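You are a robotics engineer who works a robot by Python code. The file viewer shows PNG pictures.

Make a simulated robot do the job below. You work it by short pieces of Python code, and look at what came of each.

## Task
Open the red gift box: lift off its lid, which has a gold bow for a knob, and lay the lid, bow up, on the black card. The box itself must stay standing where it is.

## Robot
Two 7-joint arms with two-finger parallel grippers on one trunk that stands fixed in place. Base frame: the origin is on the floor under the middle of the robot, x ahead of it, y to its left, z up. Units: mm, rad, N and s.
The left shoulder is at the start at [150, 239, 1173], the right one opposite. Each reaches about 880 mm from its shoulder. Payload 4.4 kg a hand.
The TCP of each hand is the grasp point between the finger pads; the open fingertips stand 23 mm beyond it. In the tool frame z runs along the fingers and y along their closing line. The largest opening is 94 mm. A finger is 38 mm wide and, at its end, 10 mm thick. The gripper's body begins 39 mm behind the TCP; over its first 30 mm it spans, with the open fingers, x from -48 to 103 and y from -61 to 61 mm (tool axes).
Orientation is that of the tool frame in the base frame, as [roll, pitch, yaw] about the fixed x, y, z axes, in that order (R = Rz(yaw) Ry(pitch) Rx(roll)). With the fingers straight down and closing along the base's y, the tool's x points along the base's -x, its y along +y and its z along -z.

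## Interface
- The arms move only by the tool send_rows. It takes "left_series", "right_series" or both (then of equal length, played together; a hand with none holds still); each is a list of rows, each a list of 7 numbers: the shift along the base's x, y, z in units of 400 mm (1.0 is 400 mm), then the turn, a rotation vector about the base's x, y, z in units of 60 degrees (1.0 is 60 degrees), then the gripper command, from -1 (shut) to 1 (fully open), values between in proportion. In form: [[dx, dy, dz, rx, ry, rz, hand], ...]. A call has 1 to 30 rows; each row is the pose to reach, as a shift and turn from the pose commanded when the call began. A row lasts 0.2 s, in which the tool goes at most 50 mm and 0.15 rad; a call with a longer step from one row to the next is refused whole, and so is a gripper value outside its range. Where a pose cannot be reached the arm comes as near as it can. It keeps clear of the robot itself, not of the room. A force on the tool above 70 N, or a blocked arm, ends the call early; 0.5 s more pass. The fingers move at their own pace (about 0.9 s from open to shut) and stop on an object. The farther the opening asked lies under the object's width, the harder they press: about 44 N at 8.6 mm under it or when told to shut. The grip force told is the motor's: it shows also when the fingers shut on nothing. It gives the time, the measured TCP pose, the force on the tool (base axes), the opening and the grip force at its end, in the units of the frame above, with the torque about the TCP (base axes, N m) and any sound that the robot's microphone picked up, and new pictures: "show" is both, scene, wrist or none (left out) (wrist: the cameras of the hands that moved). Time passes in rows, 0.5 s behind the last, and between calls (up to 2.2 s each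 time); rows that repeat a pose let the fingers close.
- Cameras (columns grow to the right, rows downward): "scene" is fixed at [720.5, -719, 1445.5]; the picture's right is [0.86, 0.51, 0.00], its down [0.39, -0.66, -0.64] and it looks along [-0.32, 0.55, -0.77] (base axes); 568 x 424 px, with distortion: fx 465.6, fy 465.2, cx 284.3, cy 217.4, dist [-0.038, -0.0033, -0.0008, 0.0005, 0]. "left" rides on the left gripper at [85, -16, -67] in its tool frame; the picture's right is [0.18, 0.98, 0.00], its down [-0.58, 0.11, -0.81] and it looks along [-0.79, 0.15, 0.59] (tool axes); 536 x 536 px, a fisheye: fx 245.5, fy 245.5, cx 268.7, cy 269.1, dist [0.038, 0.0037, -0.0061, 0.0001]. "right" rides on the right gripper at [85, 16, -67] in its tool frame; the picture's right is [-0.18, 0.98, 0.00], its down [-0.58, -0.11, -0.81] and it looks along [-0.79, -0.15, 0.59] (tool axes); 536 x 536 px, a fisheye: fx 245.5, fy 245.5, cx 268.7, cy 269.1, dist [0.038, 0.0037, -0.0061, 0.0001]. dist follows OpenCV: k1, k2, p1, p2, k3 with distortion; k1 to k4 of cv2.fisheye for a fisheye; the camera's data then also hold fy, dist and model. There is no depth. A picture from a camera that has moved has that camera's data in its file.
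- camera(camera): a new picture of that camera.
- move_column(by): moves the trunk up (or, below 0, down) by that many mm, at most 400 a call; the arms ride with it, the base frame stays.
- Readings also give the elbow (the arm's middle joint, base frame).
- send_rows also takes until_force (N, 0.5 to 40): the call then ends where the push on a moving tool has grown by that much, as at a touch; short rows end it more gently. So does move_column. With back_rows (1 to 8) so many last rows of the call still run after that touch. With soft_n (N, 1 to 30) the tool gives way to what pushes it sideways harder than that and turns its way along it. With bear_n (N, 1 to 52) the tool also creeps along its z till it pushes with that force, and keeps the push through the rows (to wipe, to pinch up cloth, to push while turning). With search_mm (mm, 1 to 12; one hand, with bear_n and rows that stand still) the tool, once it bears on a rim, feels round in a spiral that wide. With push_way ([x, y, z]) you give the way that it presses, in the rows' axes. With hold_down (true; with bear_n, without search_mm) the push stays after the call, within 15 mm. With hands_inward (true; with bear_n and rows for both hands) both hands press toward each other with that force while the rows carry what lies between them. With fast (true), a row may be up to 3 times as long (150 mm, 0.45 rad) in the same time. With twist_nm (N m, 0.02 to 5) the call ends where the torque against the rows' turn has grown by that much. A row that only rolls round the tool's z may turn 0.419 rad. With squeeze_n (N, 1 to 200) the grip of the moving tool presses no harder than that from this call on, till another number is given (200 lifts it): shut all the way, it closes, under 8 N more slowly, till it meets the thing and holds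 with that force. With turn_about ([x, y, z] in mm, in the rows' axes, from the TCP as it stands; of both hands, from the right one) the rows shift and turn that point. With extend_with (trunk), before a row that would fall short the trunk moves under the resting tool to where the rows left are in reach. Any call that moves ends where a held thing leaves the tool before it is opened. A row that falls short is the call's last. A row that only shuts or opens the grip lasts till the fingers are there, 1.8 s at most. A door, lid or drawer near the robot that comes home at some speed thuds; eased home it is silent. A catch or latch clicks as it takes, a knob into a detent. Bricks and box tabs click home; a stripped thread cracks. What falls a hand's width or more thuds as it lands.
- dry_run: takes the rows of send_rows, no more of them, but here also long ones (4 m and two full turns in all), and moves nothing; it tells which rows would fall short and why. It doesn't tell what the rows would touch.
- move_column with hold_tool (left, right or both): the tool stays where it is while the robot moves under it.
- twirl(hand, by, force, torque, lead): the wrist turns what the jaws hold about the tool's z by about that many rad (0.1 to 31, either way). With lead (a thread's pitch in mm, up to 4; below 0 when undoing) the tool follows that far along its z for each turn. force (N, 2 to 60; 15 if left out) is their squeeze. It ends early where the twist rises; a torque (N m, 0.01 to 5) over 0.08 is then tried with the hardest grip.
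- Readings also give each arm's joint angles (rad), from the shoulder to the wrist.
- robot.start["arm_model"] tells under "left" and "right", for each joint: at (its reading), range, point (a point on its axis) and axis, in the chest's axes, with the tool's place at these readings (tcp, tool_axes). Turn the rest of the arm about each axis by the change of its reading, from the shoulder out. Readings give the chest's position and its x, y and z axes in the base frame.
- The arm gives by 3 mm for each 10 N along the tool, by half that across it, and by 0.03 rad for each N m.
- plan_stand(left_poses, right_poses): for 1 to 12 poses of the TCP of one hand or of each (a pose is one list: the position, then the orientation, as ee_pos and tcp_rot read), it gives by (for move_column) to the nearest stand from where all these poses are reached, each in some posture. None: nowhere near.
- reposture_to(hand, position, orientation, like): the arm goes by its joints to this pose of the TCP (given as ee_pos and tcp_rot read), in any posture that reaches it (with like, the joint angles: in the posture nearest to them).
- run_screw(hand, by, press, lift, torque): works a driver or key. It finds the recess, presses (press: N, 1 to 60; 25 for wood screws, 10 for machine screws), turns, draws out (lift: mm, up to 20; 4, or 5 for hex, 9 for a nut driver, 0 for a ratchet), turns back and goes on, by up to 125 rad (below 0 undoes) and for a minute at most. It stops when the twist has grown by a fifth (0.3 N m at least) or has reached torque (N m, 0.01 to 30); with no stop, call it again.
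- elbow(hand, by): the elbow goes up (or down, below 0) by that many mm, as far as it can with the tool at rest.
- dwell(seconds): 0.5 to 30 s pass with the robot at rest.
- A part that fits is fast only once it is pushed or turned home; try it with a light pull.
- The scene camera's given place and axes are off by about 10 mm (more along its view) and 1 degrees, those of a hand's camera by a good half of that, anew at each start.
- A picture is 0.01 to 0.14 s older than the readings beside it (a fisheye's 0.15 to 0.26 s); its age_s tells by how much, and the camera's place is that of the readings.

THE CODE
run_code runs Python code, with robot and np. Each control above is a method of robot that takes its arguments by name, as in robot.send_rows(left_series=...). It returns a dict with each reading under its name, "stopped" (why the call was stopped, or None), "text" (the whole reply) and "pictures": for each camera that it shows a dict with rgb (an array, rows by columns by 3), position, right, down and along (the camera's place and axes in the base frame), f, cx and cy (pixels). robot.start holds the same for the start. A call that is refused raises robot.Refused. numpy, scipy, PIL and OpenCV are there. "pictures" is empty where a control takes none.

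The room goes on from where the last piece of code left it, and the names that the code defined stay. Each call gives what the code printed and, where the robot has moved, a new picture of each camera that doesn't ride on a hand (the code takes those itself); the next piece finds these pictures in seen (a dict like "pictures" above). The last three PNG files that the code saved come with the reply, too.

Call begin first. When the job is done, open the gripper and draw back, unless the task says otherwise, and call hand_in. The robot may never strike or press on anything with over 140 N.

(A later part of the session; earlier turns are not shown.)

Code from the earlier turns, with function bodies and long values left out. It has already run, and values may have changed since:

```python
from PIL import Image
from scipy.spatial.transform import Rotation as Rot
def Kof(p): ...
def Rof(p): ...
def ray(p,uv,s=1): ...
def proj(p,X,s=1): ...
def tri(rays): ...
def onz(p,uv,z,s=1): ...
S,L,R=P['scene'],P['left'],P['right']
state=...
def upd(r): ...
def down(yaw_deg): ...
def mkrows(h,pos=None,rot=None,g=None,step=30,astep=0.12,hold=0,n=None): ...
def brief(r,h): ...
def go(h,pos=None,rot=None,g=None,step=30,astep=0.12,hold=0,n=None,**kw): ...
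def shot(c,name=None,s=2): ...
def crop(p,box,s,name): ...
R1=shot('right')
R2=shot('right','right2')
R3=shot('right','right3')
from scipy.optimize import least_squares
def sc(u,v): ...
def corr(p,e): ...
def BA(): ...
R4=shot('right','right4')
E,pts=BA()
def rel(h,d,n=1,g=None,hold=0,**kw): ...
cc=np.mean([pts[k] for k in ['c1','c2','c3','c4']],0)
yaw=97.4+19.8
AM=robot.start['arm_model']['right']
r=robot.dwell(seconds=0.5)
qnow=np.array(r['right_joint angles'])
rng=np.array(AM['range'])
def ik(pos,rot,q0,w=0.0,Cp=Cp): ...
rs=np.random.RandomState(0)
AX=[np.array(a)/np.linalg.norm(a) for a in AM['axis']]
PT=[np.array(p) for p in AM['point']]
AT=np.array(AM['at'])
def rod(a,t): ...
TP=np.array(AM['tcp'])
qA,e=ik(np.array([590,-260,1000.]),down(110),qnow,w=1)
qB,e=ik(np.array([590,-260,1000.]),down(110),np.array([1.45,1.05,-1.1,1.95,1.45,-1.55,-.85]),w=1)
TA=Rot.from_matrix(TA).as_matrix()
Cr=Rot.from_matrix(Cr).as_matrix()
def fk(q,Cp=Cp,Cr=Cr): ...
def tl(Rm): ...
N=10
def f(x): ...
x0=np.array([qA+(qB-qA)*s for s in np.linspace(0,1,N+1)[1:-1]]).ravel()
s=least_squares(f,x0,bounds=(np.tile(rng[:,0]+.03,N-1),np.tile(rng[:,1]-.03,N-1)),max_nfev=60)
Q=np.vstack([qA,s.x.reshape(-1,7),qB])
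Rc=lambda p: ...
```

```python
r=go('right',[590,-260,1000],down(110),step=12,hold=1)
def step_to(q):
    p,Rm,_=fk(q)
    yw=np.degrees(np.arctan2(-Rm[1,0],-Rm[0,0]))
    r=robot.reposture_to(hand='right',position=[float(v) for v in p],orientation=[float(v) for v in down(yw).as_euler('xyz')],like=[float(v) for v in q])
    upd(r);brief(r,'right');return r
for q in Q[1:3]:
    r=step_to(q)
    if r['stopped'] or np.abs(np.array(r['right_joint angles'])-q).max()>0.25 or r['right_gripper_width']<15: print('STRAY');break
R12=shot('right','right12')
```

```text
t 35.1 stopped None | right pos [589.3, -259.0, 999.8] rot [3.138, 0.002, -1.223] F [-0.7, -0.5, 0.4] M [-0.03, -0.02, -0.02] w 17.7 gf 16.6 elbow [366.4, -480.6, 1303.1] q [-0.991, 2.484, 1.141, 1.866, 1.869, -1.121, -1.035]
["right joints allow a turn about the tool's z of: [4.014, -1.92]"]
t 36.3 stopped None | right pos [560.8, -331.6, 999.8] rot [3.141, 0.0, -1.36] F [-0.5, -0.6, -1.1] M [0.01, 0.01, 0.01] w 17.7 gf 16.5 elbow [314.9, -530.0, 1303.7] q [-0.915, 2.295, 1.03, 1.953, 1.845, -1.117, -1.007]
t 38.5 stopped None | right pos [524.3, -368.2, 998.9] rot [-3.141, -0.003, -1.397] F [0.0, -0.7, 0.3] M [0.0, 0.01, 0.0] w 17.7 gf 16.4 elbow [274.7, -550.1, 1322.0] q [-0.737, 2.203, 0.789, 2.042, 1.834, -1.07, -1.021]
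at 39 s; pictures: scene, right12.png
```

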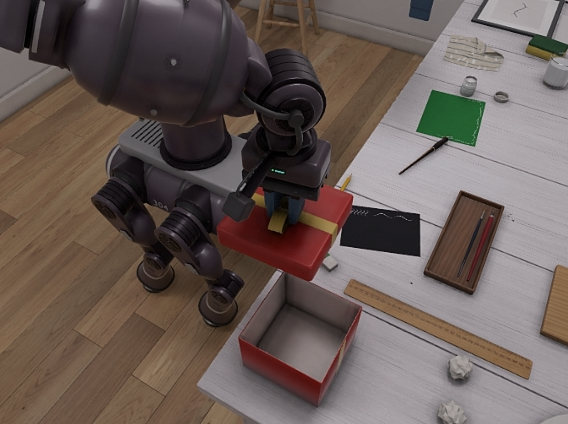

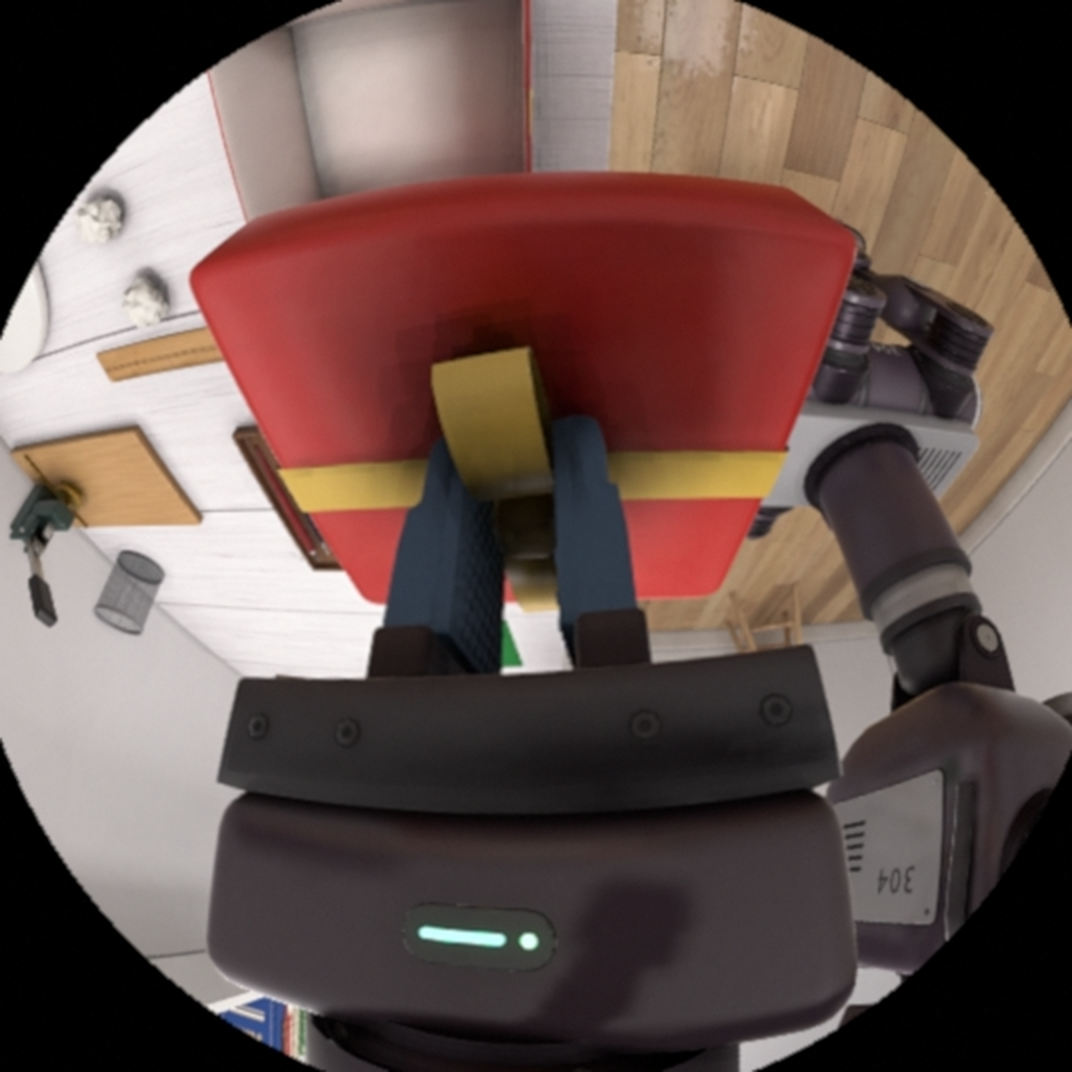

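```python
for q in Q[3:]:
    r=step_to(q)
    if r['stopped'] or np.abs(np.array(r['right_joint angles'])-q).max()>0.25 or r['right_gripper_width']<15: print('STRAY');break
R12=shot('right','right12')
print(robot.dry_run(right_series=mkrows('right',[609.5,-147.4,930],down(yaw)))['text'])
print(robot.dry_run(right_series=mkrows('right',[609.5,-147.4,795],down(yaw)))['text'])
```

```text
t 39.9 stopped None | right pos [492.7, -395.5, 999.6] rot [-3.14, -0.004, -1.404] F [-0.7, 0.4, -1.0] M [-0.01, 0.0, -0.01] w 17.7 gf 16.4 elbow [232.3, -568.3, 1317.5] q [-0.496, 2.098, 0.541, 2.126, 1.808, -1.084, -1.045]
t 41.2 stopped None | right pos [472.5, -410.9, 1001.3] rot [-3.14, -0.007, -1.413] F [-0.2, 0.1, -0.2] M [0.0, -0.01, 0.0] w 17.7 gf 16.4 elbow [205.4, -586.2, 1293.5] q [-0.374, 1.981, 0.452, 2.173, 1.751, -1.164, -1.047]
t 43.4 stopped None | right pos [468.5, -416.0, 1000.2] rot [-3.141, -0.003, -1.415] F [0.1, -0.1, -0.2] M [0.03, -0.01, 0.01] w 17.7 gf 16.8 elbow [188.4, -607.6, 1231.7] q [0.182, 1.792, 0.005, 2.21, 1.667, -1.353, -1.031]
t 45.4 stopped None | right pos [478.2, -411.7, 1000.8] rot [-3.14, -0.001, -1.407] F [-0.5, -0.1, -0.3] M [0.03, -0.01, -0.01] w 17.7 gf 16.5 elbow [199.6, -612.0, 1225.1] q [0.36, 1.766, -0.154, 2.199, 1.656, -1.381, -1.03]
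t 47.6 stopped None | right pos [499.8, -397.8, 1001.0] rot [-3.14, -0.001, -1.407] F [0.1, -0.8, -0.4] M [0.0, -0.05, -0.01] w 17.7 gf 16.4 elbow [226.9, -607.7, 1197.2] q [0.648, 1.667, -0.396, 2.161, 1.613, -1.466, -0.995]
t 49.8 stopped None | right pos [532.2, -375.0, 1000.9] rot [-3.139, -0.002, -1.398] F [-1.0, -0.4, -0.9] M [-0.03, 0.02, 0.01] w 17.7 gf 16.8 elbow [264.9, -597.9, 1175.7] q [0.887, 1.581, -0.572, 2.115, 1.592, -1.529, -0.953]
t 52.0 stopped None | right pos [566.9, -335.8, 998.4] rot [3.14, 0.004, -1.367] F [-0.4, -0.5, -0.5] M [-0.04, 0.02, -0.01] w 17.7 gf 16.2 elbow [315.8, -578.3, 1167.1] q [1.134, 1.464, -0.801, 2.042, 1.569, -1.553, -0.92]
t 53.8 stopped None | right pos [589.3, -259.5, 998.6] rot [3.138, 0.003, -1.223] F [-0.9, -0.1, -0.5] M [0.03, 0.01, -0.03] w 17.7 gf 17.1 elbow [380.4, -536.4, 1164.1] q [1.368, 1.306, -1.011, 2.005, 1.555, -1.559, -0.909]
every row is in reach
every row is in reach
at 54 s; pictures: scene, right12.png
```

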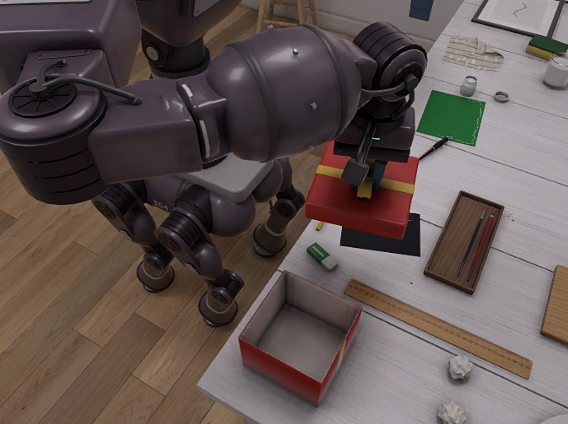

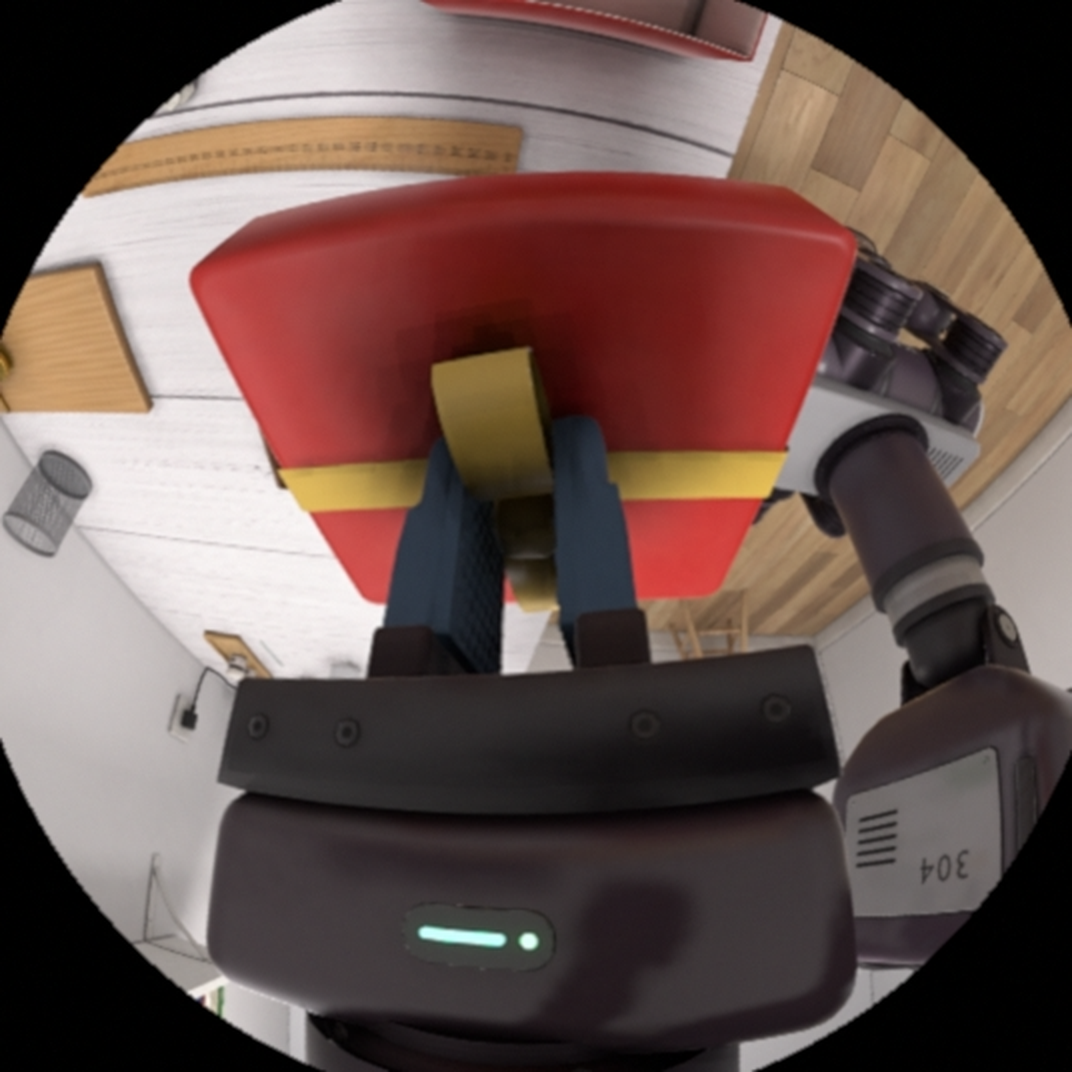

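```python
r=go('right',[609.5,-147.4,930],down(yaw),step=15,hold=1)
if r['right_elbow'][2]>1040 and not r['stopped']:
    r=go('right',[609.5,-147.4,835],down(yaw),step=12,hold=2)
R13=shot('right','right13'); L13=shot('left','left13')
print(fk(np.array(r['right_joint angles']))[2])
```

```text
t 56.2 stopped None | right pos [610.4, -147.9, 930.3] rot [-3.133, -0.003, -1.096] F [-1.0, -0.1, 0.2] M [-0.03, 0.0, 0.0] w 17.7 gf 16.5 elbow [449.2, -457.7, 1105.9] q [1.391, 0.983, -1.112, 1.887, 1.379, -1.548, -0.862]
["right joints allow a turn about the tool's z of: [4.014, -2.094]"]
t 58.3 stopped None | right pos [607.8, -147.5, 836.1] rot [3.14, -0.003, -1.099] F [0.3, 0.3, 0.6] M [-0.04, 0.01, 0.0] w 17.7 gf 16.6 elbow [443.8, -445.0, 1058.0] q [1.283, 0.908, -1.201, 1.787, 1.244, -1.424, -0.894]
["right joints allow a turn about the tool's z of: [4.189, -2.094]"]
[[ 126.2 -171.1 1160.5]
 [ 150.6 -240.5 1168.7]
 [ 233.4 -309.5 1137.1]
 [ 444.7 -445.5 1056.3]
 [ 516.1 -359.4 1029.3]
 [ 610.8 -147.4  993.7]
 [ 610.5 -147.5  938.6]]
at 58 s; pictures: scene, right13.png, left13.png
```

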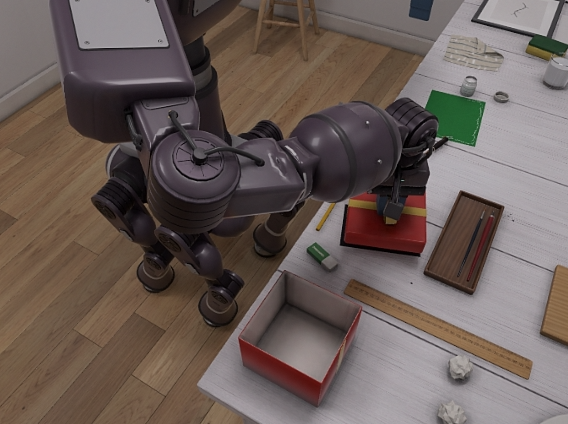

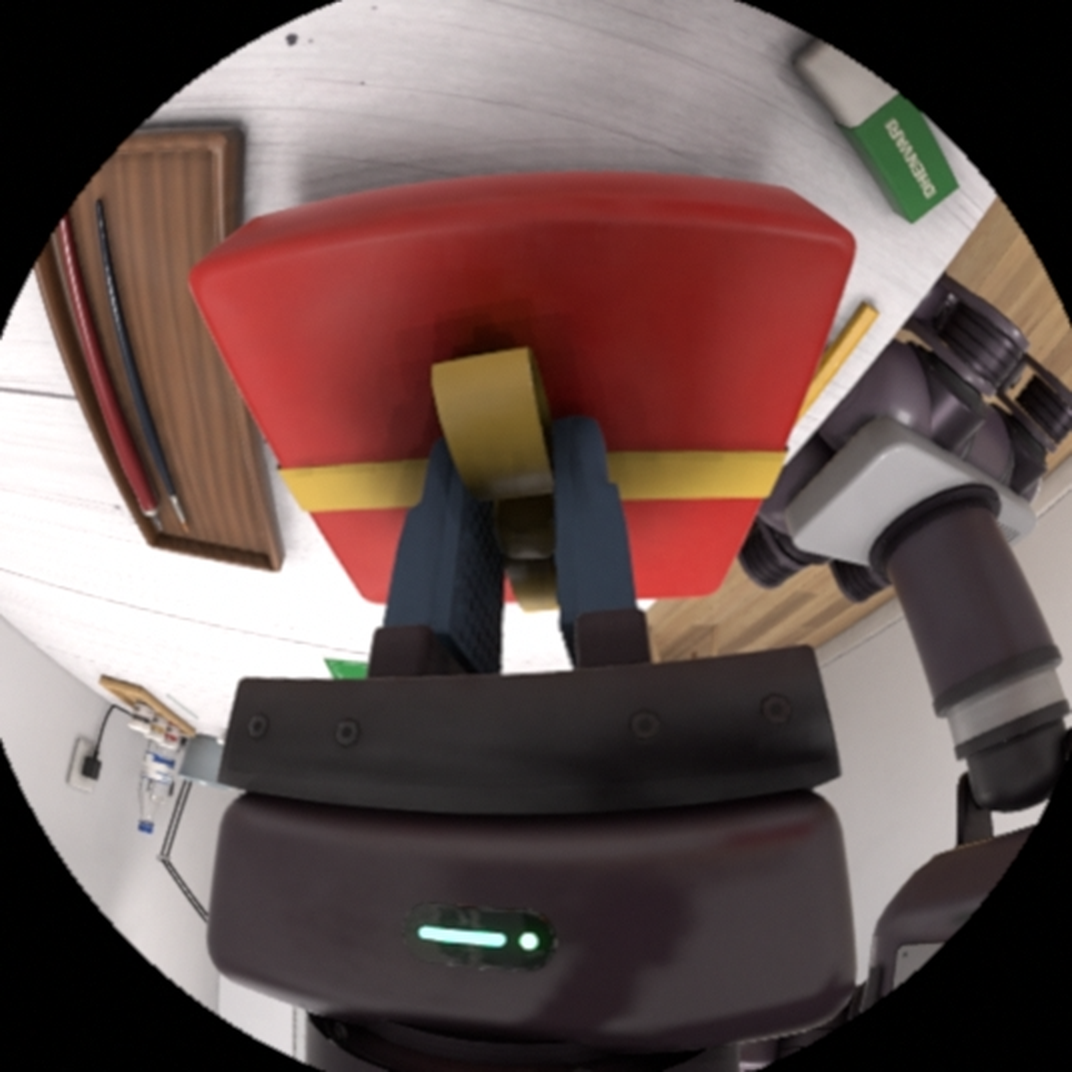

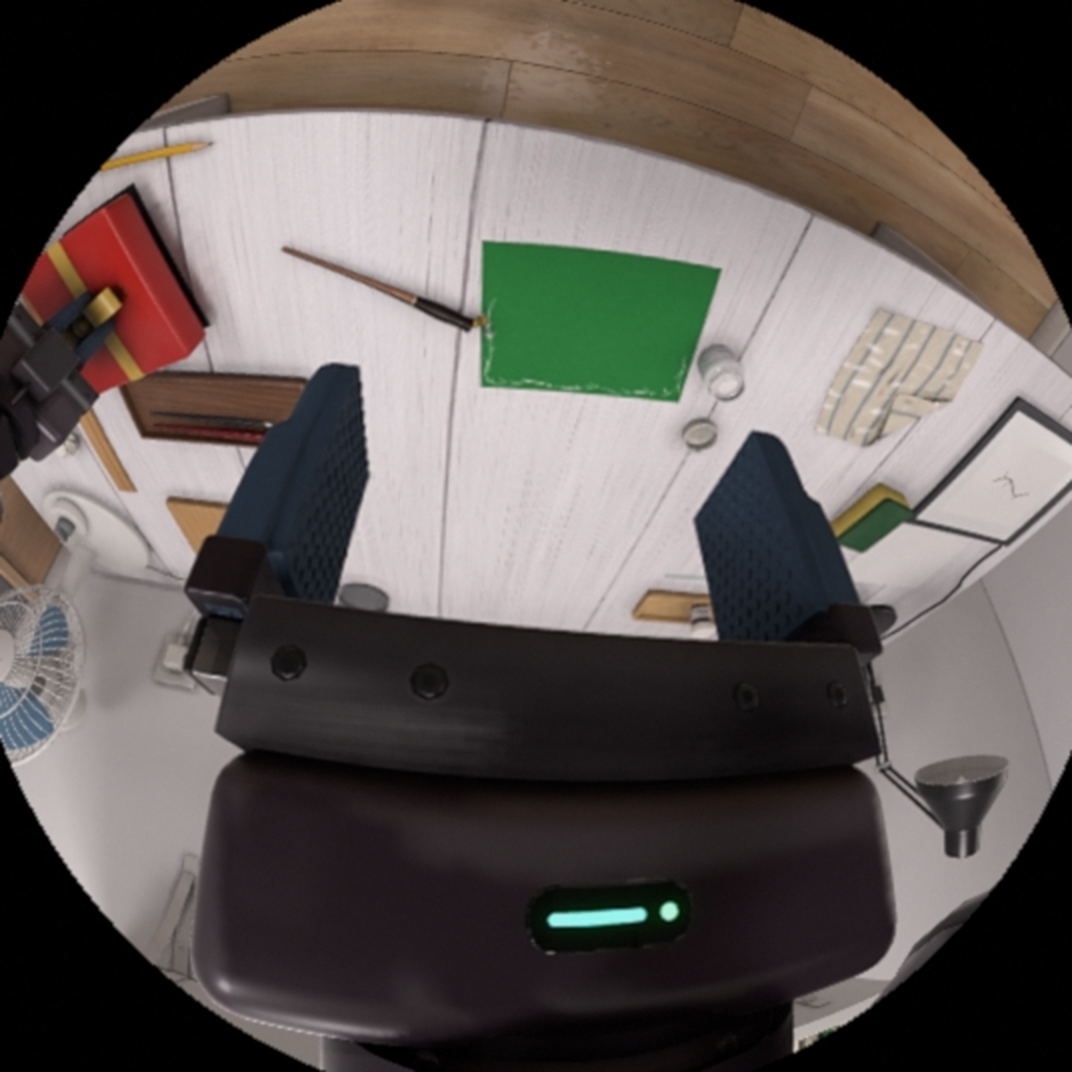

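```python
r=go('right',[609.3,-147.4,815],None,step=5,hold=1,until_force=3)
if not r['stopped']:
    r=rel('right',[0,0,-27],n=27,until_force=2.5)
r=robot.dwell(seconds=0.7);upd(r);brief(r,'right')
R14=shot('right','right14')
S14=robot.camera(camera='scene')['pictures']['scene']; crop(S14,(300,160,470,300),6,'sc14')
```

```text
t 60.5 stopped None | right pos [610.8, -146.7, 816.2] rot [3.14, -0.003, -1.099] F [-0.6, -0.8, -1.4] M [0.02, 0.0, -0.02] w 17.7 gf 16.3 elbow [439.3, -441.0, 1049.2] q [1.262, 0.887, -1.213, 1.752, 1.218, -1.398, -0.909]
["right joints allow a turn about the tool's z of: [4.363, -2.094]"]
t 63.5 stopped stopped in row 13 (right hand): the force on the tool changed by as much as was asked; the commanded pose now lies on the row's line, as far along as the tool got | right pos [611.3, -147.5, 805.5] rot [3.138, -0.002, -1.096] F [-0.4, -0.7, 0.9] M [-0.08, 0.0, -0.01] w 17.7 gf 16.9 elbow [438.1, -439.7, 1044.4] q [1.25, 0.876, -1.22, 1.737, 1.204, -1.384, -0.915]
["right joints allow a turn about the tool's z of: [4.363, -2.094]", "stopped in row 13 (right hand): the force on the tool changed by as much as was asked; the commanded pose now lies on the row's line, as far along as the tool got"]
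t 64.2 stopped None | right pos [611.3, -147.6, 805.5] rot [3.138, -0.002, -1.098] F [0.0, 1.5, -0.8] M [-0.04, 0.0, -0.03] w 17.7 gf 17.5 elbow [438.1, -439.7, 1044.4] q [1.25, 0.876, -1.22, 1.735, 1.204, -1.384, -0.915]
at 64 s; pictures: scene, right14.png, sc14.png
```

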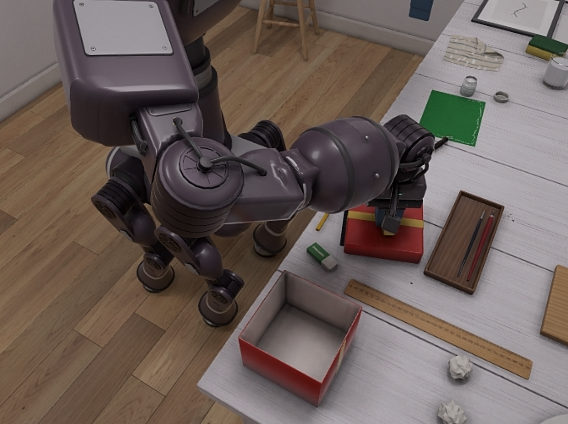

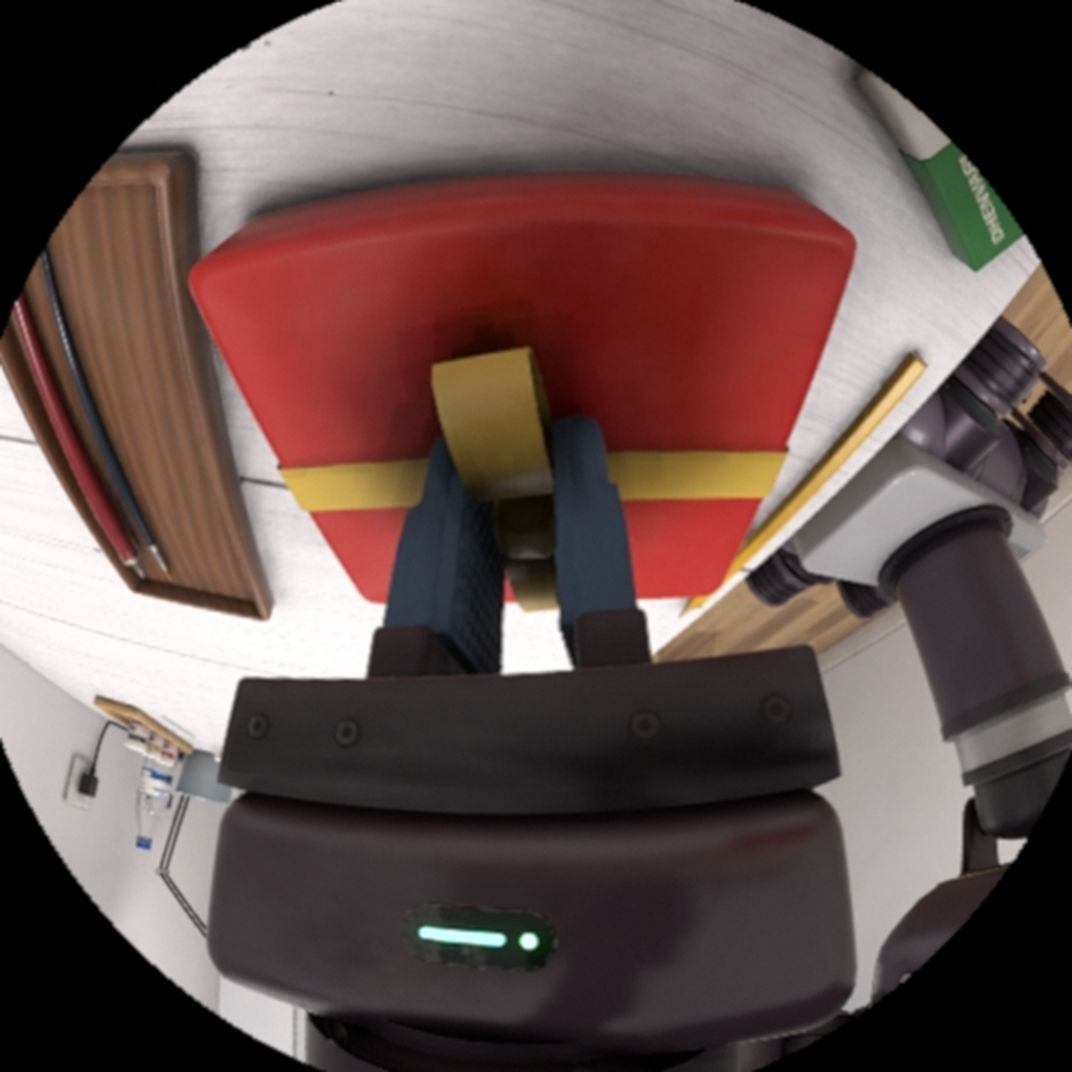

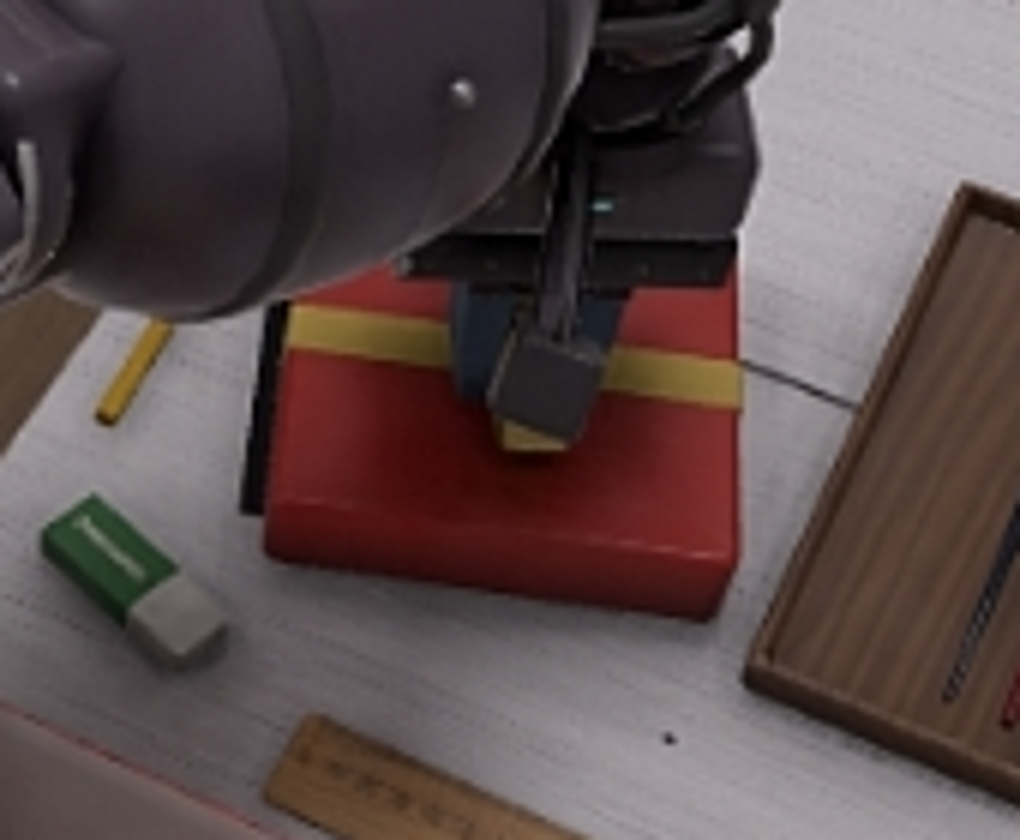

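```python
r=rel('right',[0,0,-4],n=8,until_force=3)
r=robot.dwell(seconds=1);upd(r);brief(r,'right')
```

```text
t 65.8 stopped stopped in row 5 (right hand): the force on the tool changed by as much as was asked; the commanded pose now lies on the row's line, as far along as the tool got | right pos [611.2, -147.6, 805.5] rot [3.138, -0.002, -1.098] F [0.3, -0.2, 0.6] M [-0.06, 0.03, 0.02] w 17.7 gf 16.4 elbow [438.1, -439.7, 1044.4] q [1.25, 0.876, -1.22, 1.737, 1.204, -1.384, -0.915]
["right joints allow a turn about the tool's z of: [4.363, -2.094]", "stopped in row 5 (right hand): the force on the tool changed by as much as was asked; the commanded pose now lies on the row's line, as far along as the tool got"]
t 66.8 stopped None | right pos [611.3, -147.6, 805.5] rot [3.138, -0.002, -1.098] F [-0.4, -0.1, 0.2] M [-0.04, 0.03, 0.0] w 17.7 gf 16.2 elbow [438.1, -439.7, 1044.4] q [1.25, 0.876, -1.22, 1.737, 1.204, -1.384, -0.915]
at 67 s; pictures: scene
```

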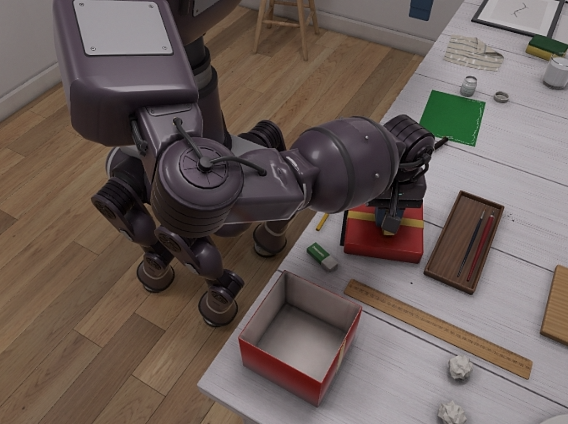

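```python
r=rel('right',[0,0,0],g=0.1,hold=6)
r=rel('right',[0,0,50],n=8)
r=rel('right',[0,0,100],n=6,g=1,hold=1)
print(robot.dry_run(right_series=mkrows('right',[520,-270,1030],down(100)))['text'])
r=go('right',[520,-270,1030],down(100),step=20,hold=2)
r=robot.dwell(seconds=1.5);upd(r)
R15=shot('right','right15'); S15=shot('scene','scene15'); L15=shot('left','left15')
```

```text
t 68.7 stopped None | right pos [611.3, -147.6, 805.5] rot [3.138, -0.002, -1.098] F [0.1, 0.5, -0.5] M [-0.02, 0.01, -0.03] w 51.6 gf 0.1 elbow [438.1, -439.7, 1044.4] q [1.25, 0.876, -1.22, 1.737, 1.204, -1.384, -0.915]
["right joints allow a turn about the tool's z of: [4.363, -2.094]"]
t 70.8 stopped None | right pos [611.2, -147.4, 854.5] rot [3.138, -0.002, -1.098] F [-0.2, 0.3, 1.5] M [0.01, -0.01, 0.02] w 51.6 gf 0.1 elbow [444.7, -446.1, 1068.3] q [1.299, 0.92, -1.176, 1.805, 1.267, -1.456, -0.892]
["right joints allow a turn about the tool's z of: [4.189, -2.094]"]
t 72.6 stopped None | right pos [612.3, -146.3, 953.9] rot [3.14, -0.002, -1.098] F [-0.3, 0.1, 0.1] M [-0.04, 0.01, 0.0] w 93.8 gf 0.1 elbow [453.1, -452.1, 1115.6] q [1.412, 0.984, -1.08, 1.89, 1.414, -1.595, -0.859]
["right joints allow a turn about the tool's z of: [4.014, -2.094]"]
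every row is in reach
t 75.0 stopped None | right pos [519.2, -270.6, 1031.4] rot [-3.141, 0.002, -1.39] F [0.2, -0.4, 0.3] M [-0.01, -0.01, 0.02] w 93.8 gf 0.1 elbow [336.4, -566.8, 1192.8] q [1.318, 1.461, -0.913, 2.241, 1.637, -1.564, -0.646]
["right joints allow a turn about the tool's z of: [3.665, -2.269]"]
at 77 s; pictures: scene, right15.png, scene15.png, left15.png
```

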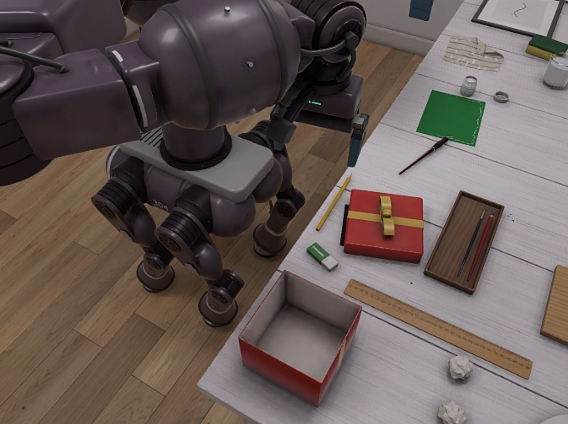

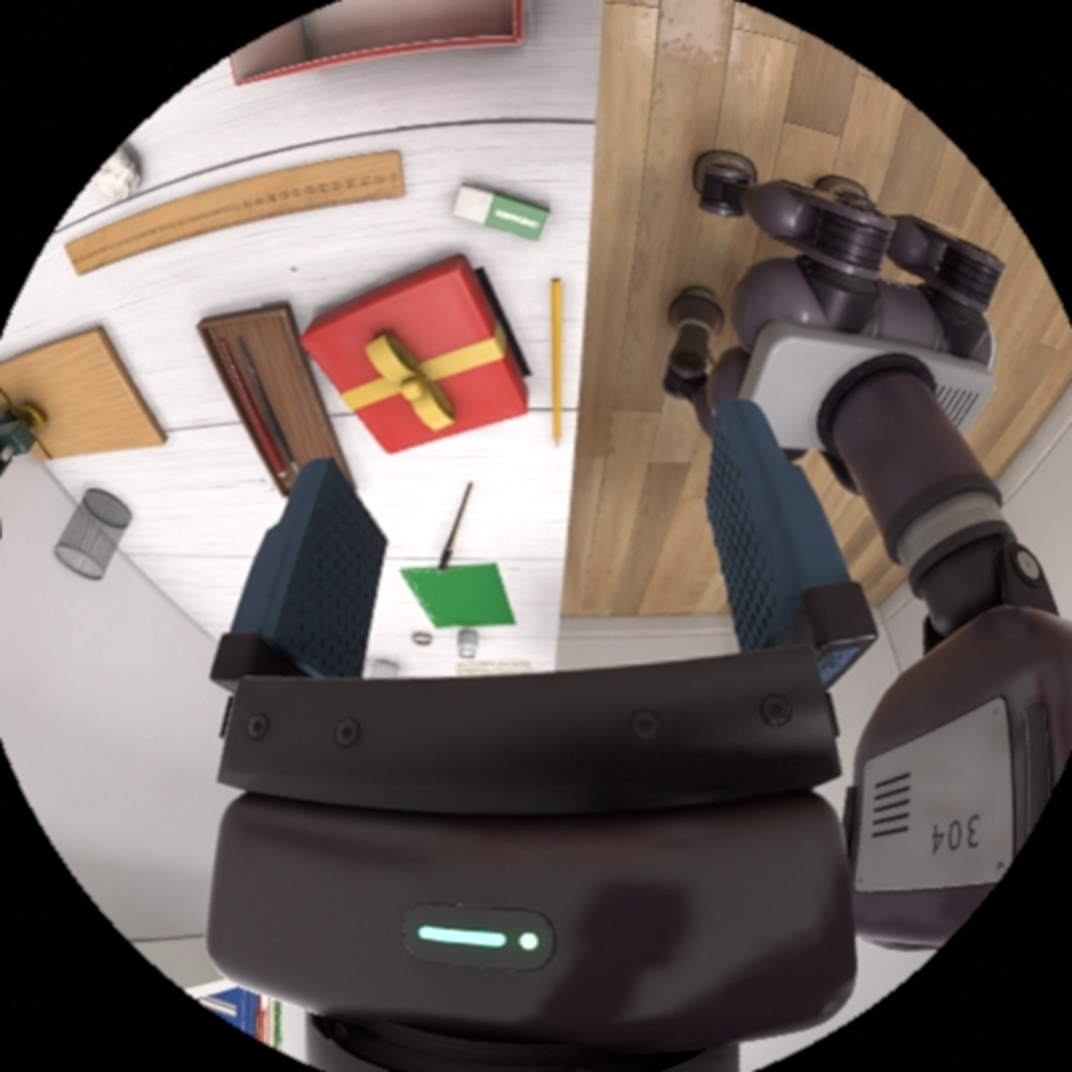

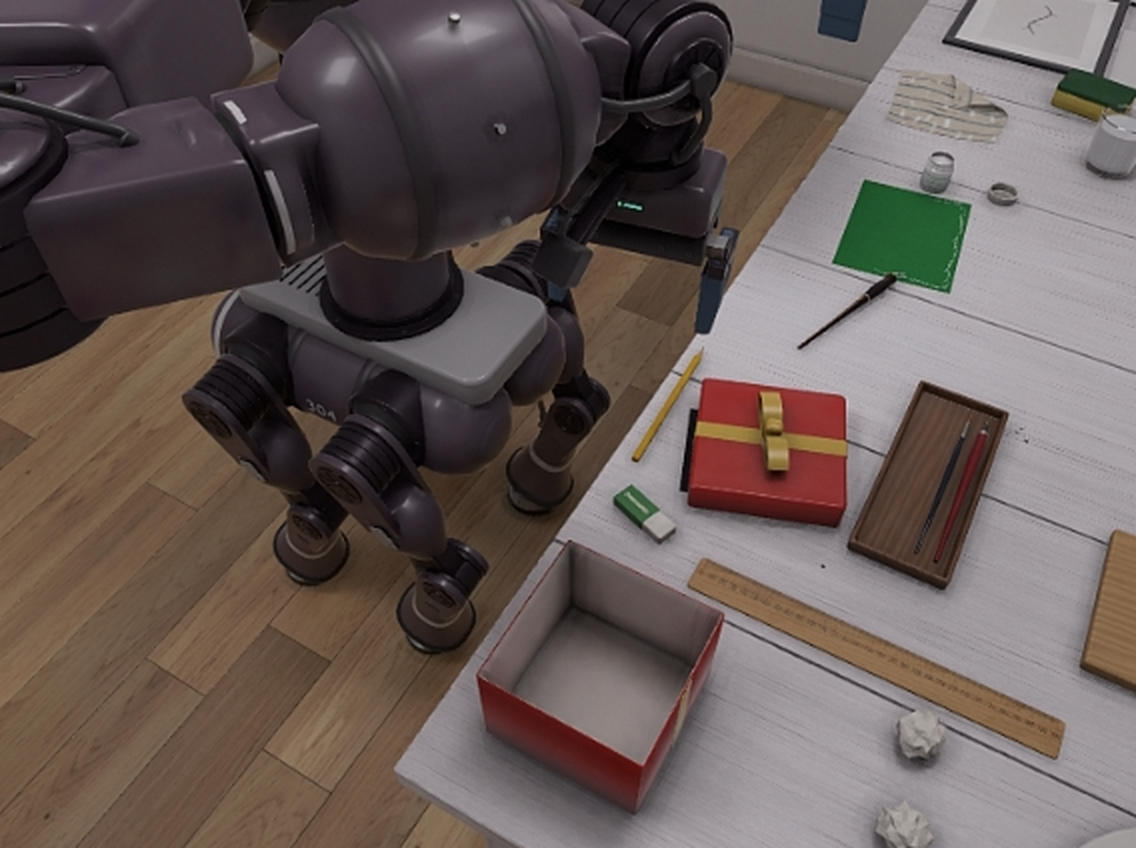

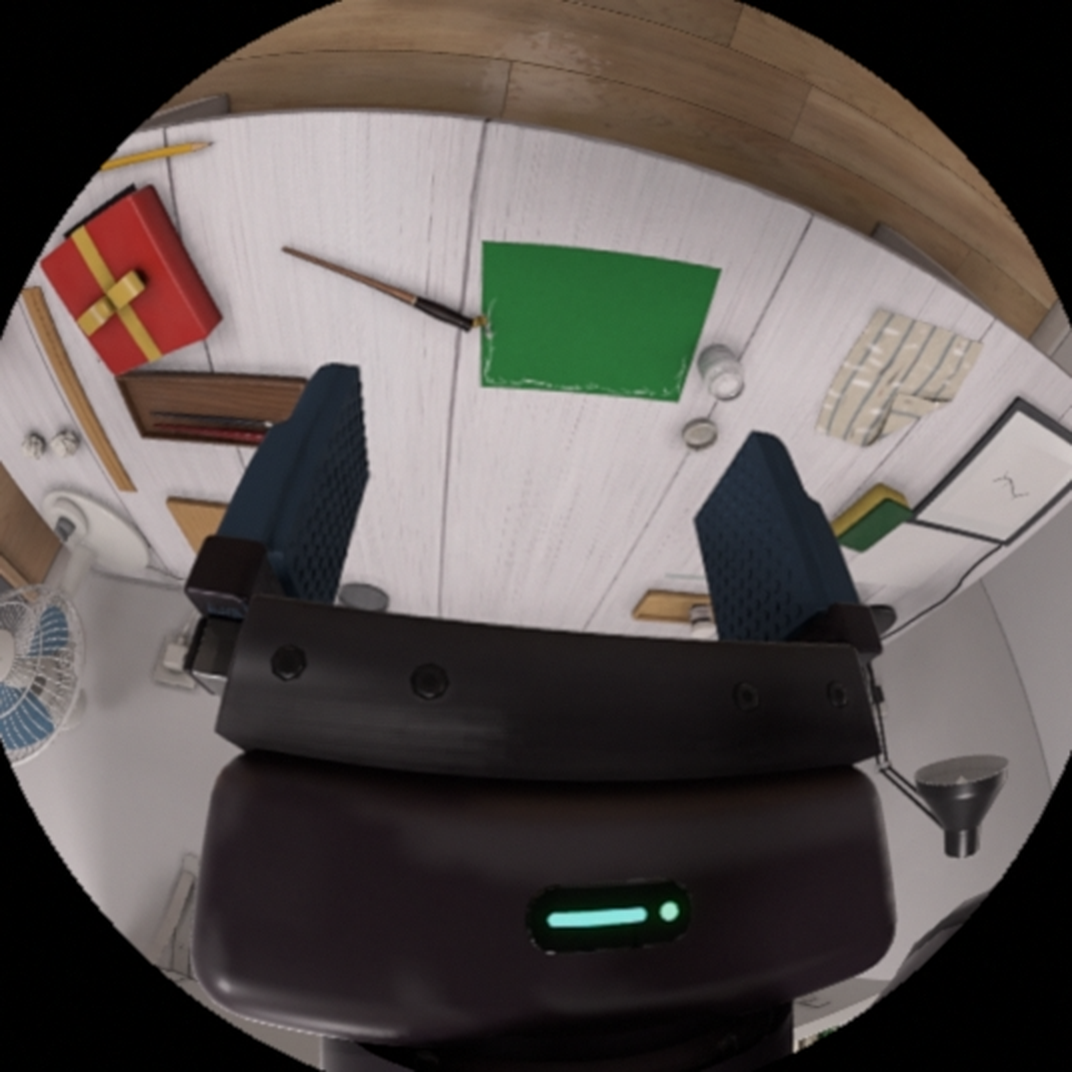

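```python
k,e=tri([ray(corr(S15,E['s']),(772,426),2),ray(Rc(R15),(414,388),2)]);print('knot',k,e,'card centre',cc)
Image.fromarray((S['rgb']*.5+S15['rgb']*.5).astype(np.uint8)[70:424,190:568]).resize((378*3,354*3),Image.BICUBIC).save('blend.png')
```

```text
knot [ 610.7 -147.3  797.7] [0.6 0.6] card centre [ 609.  -147.4  751.7]
at 77 s; pictures: blend.png
```

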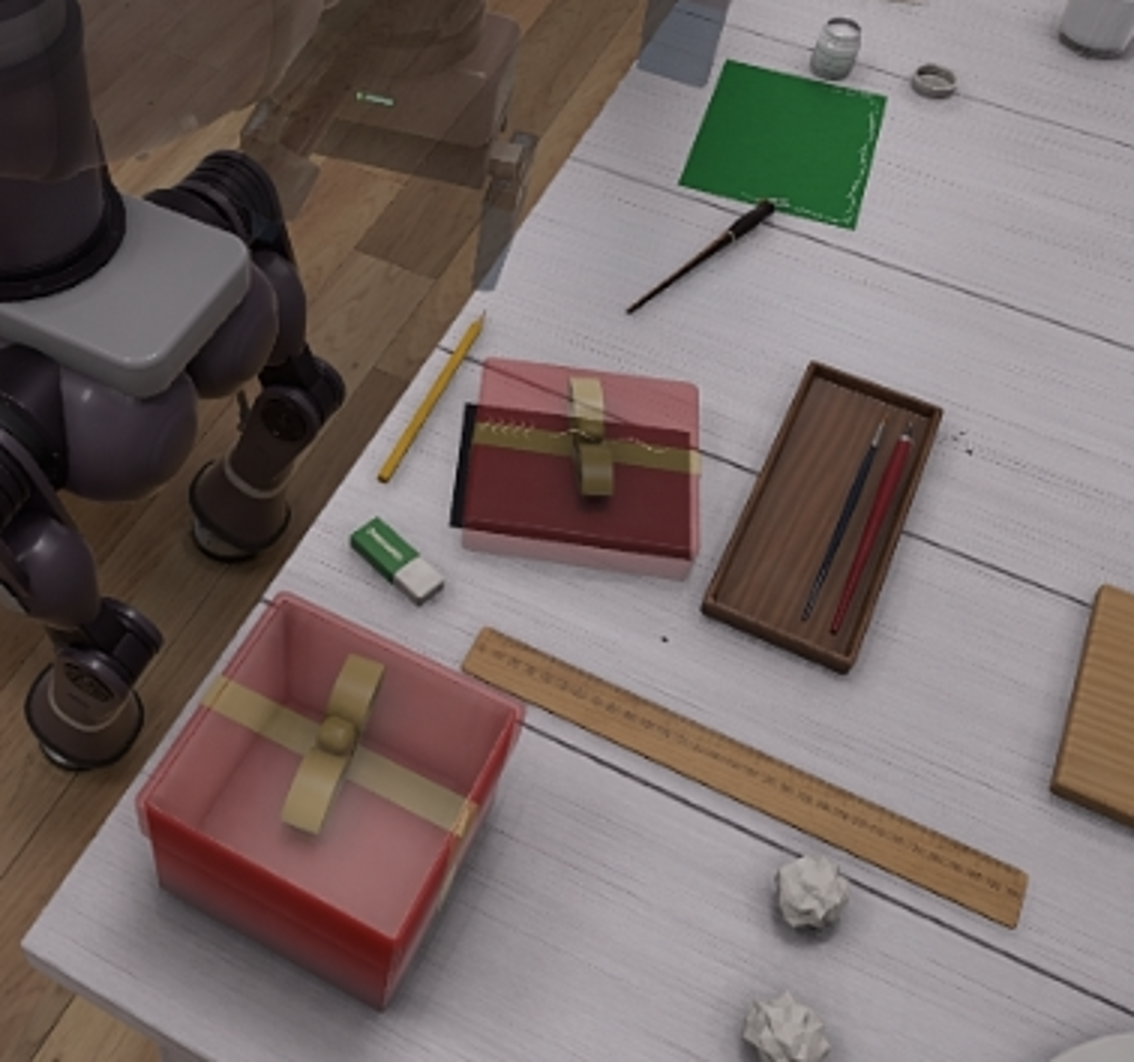

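Request:
hand_in()

```text
Handed in.
```

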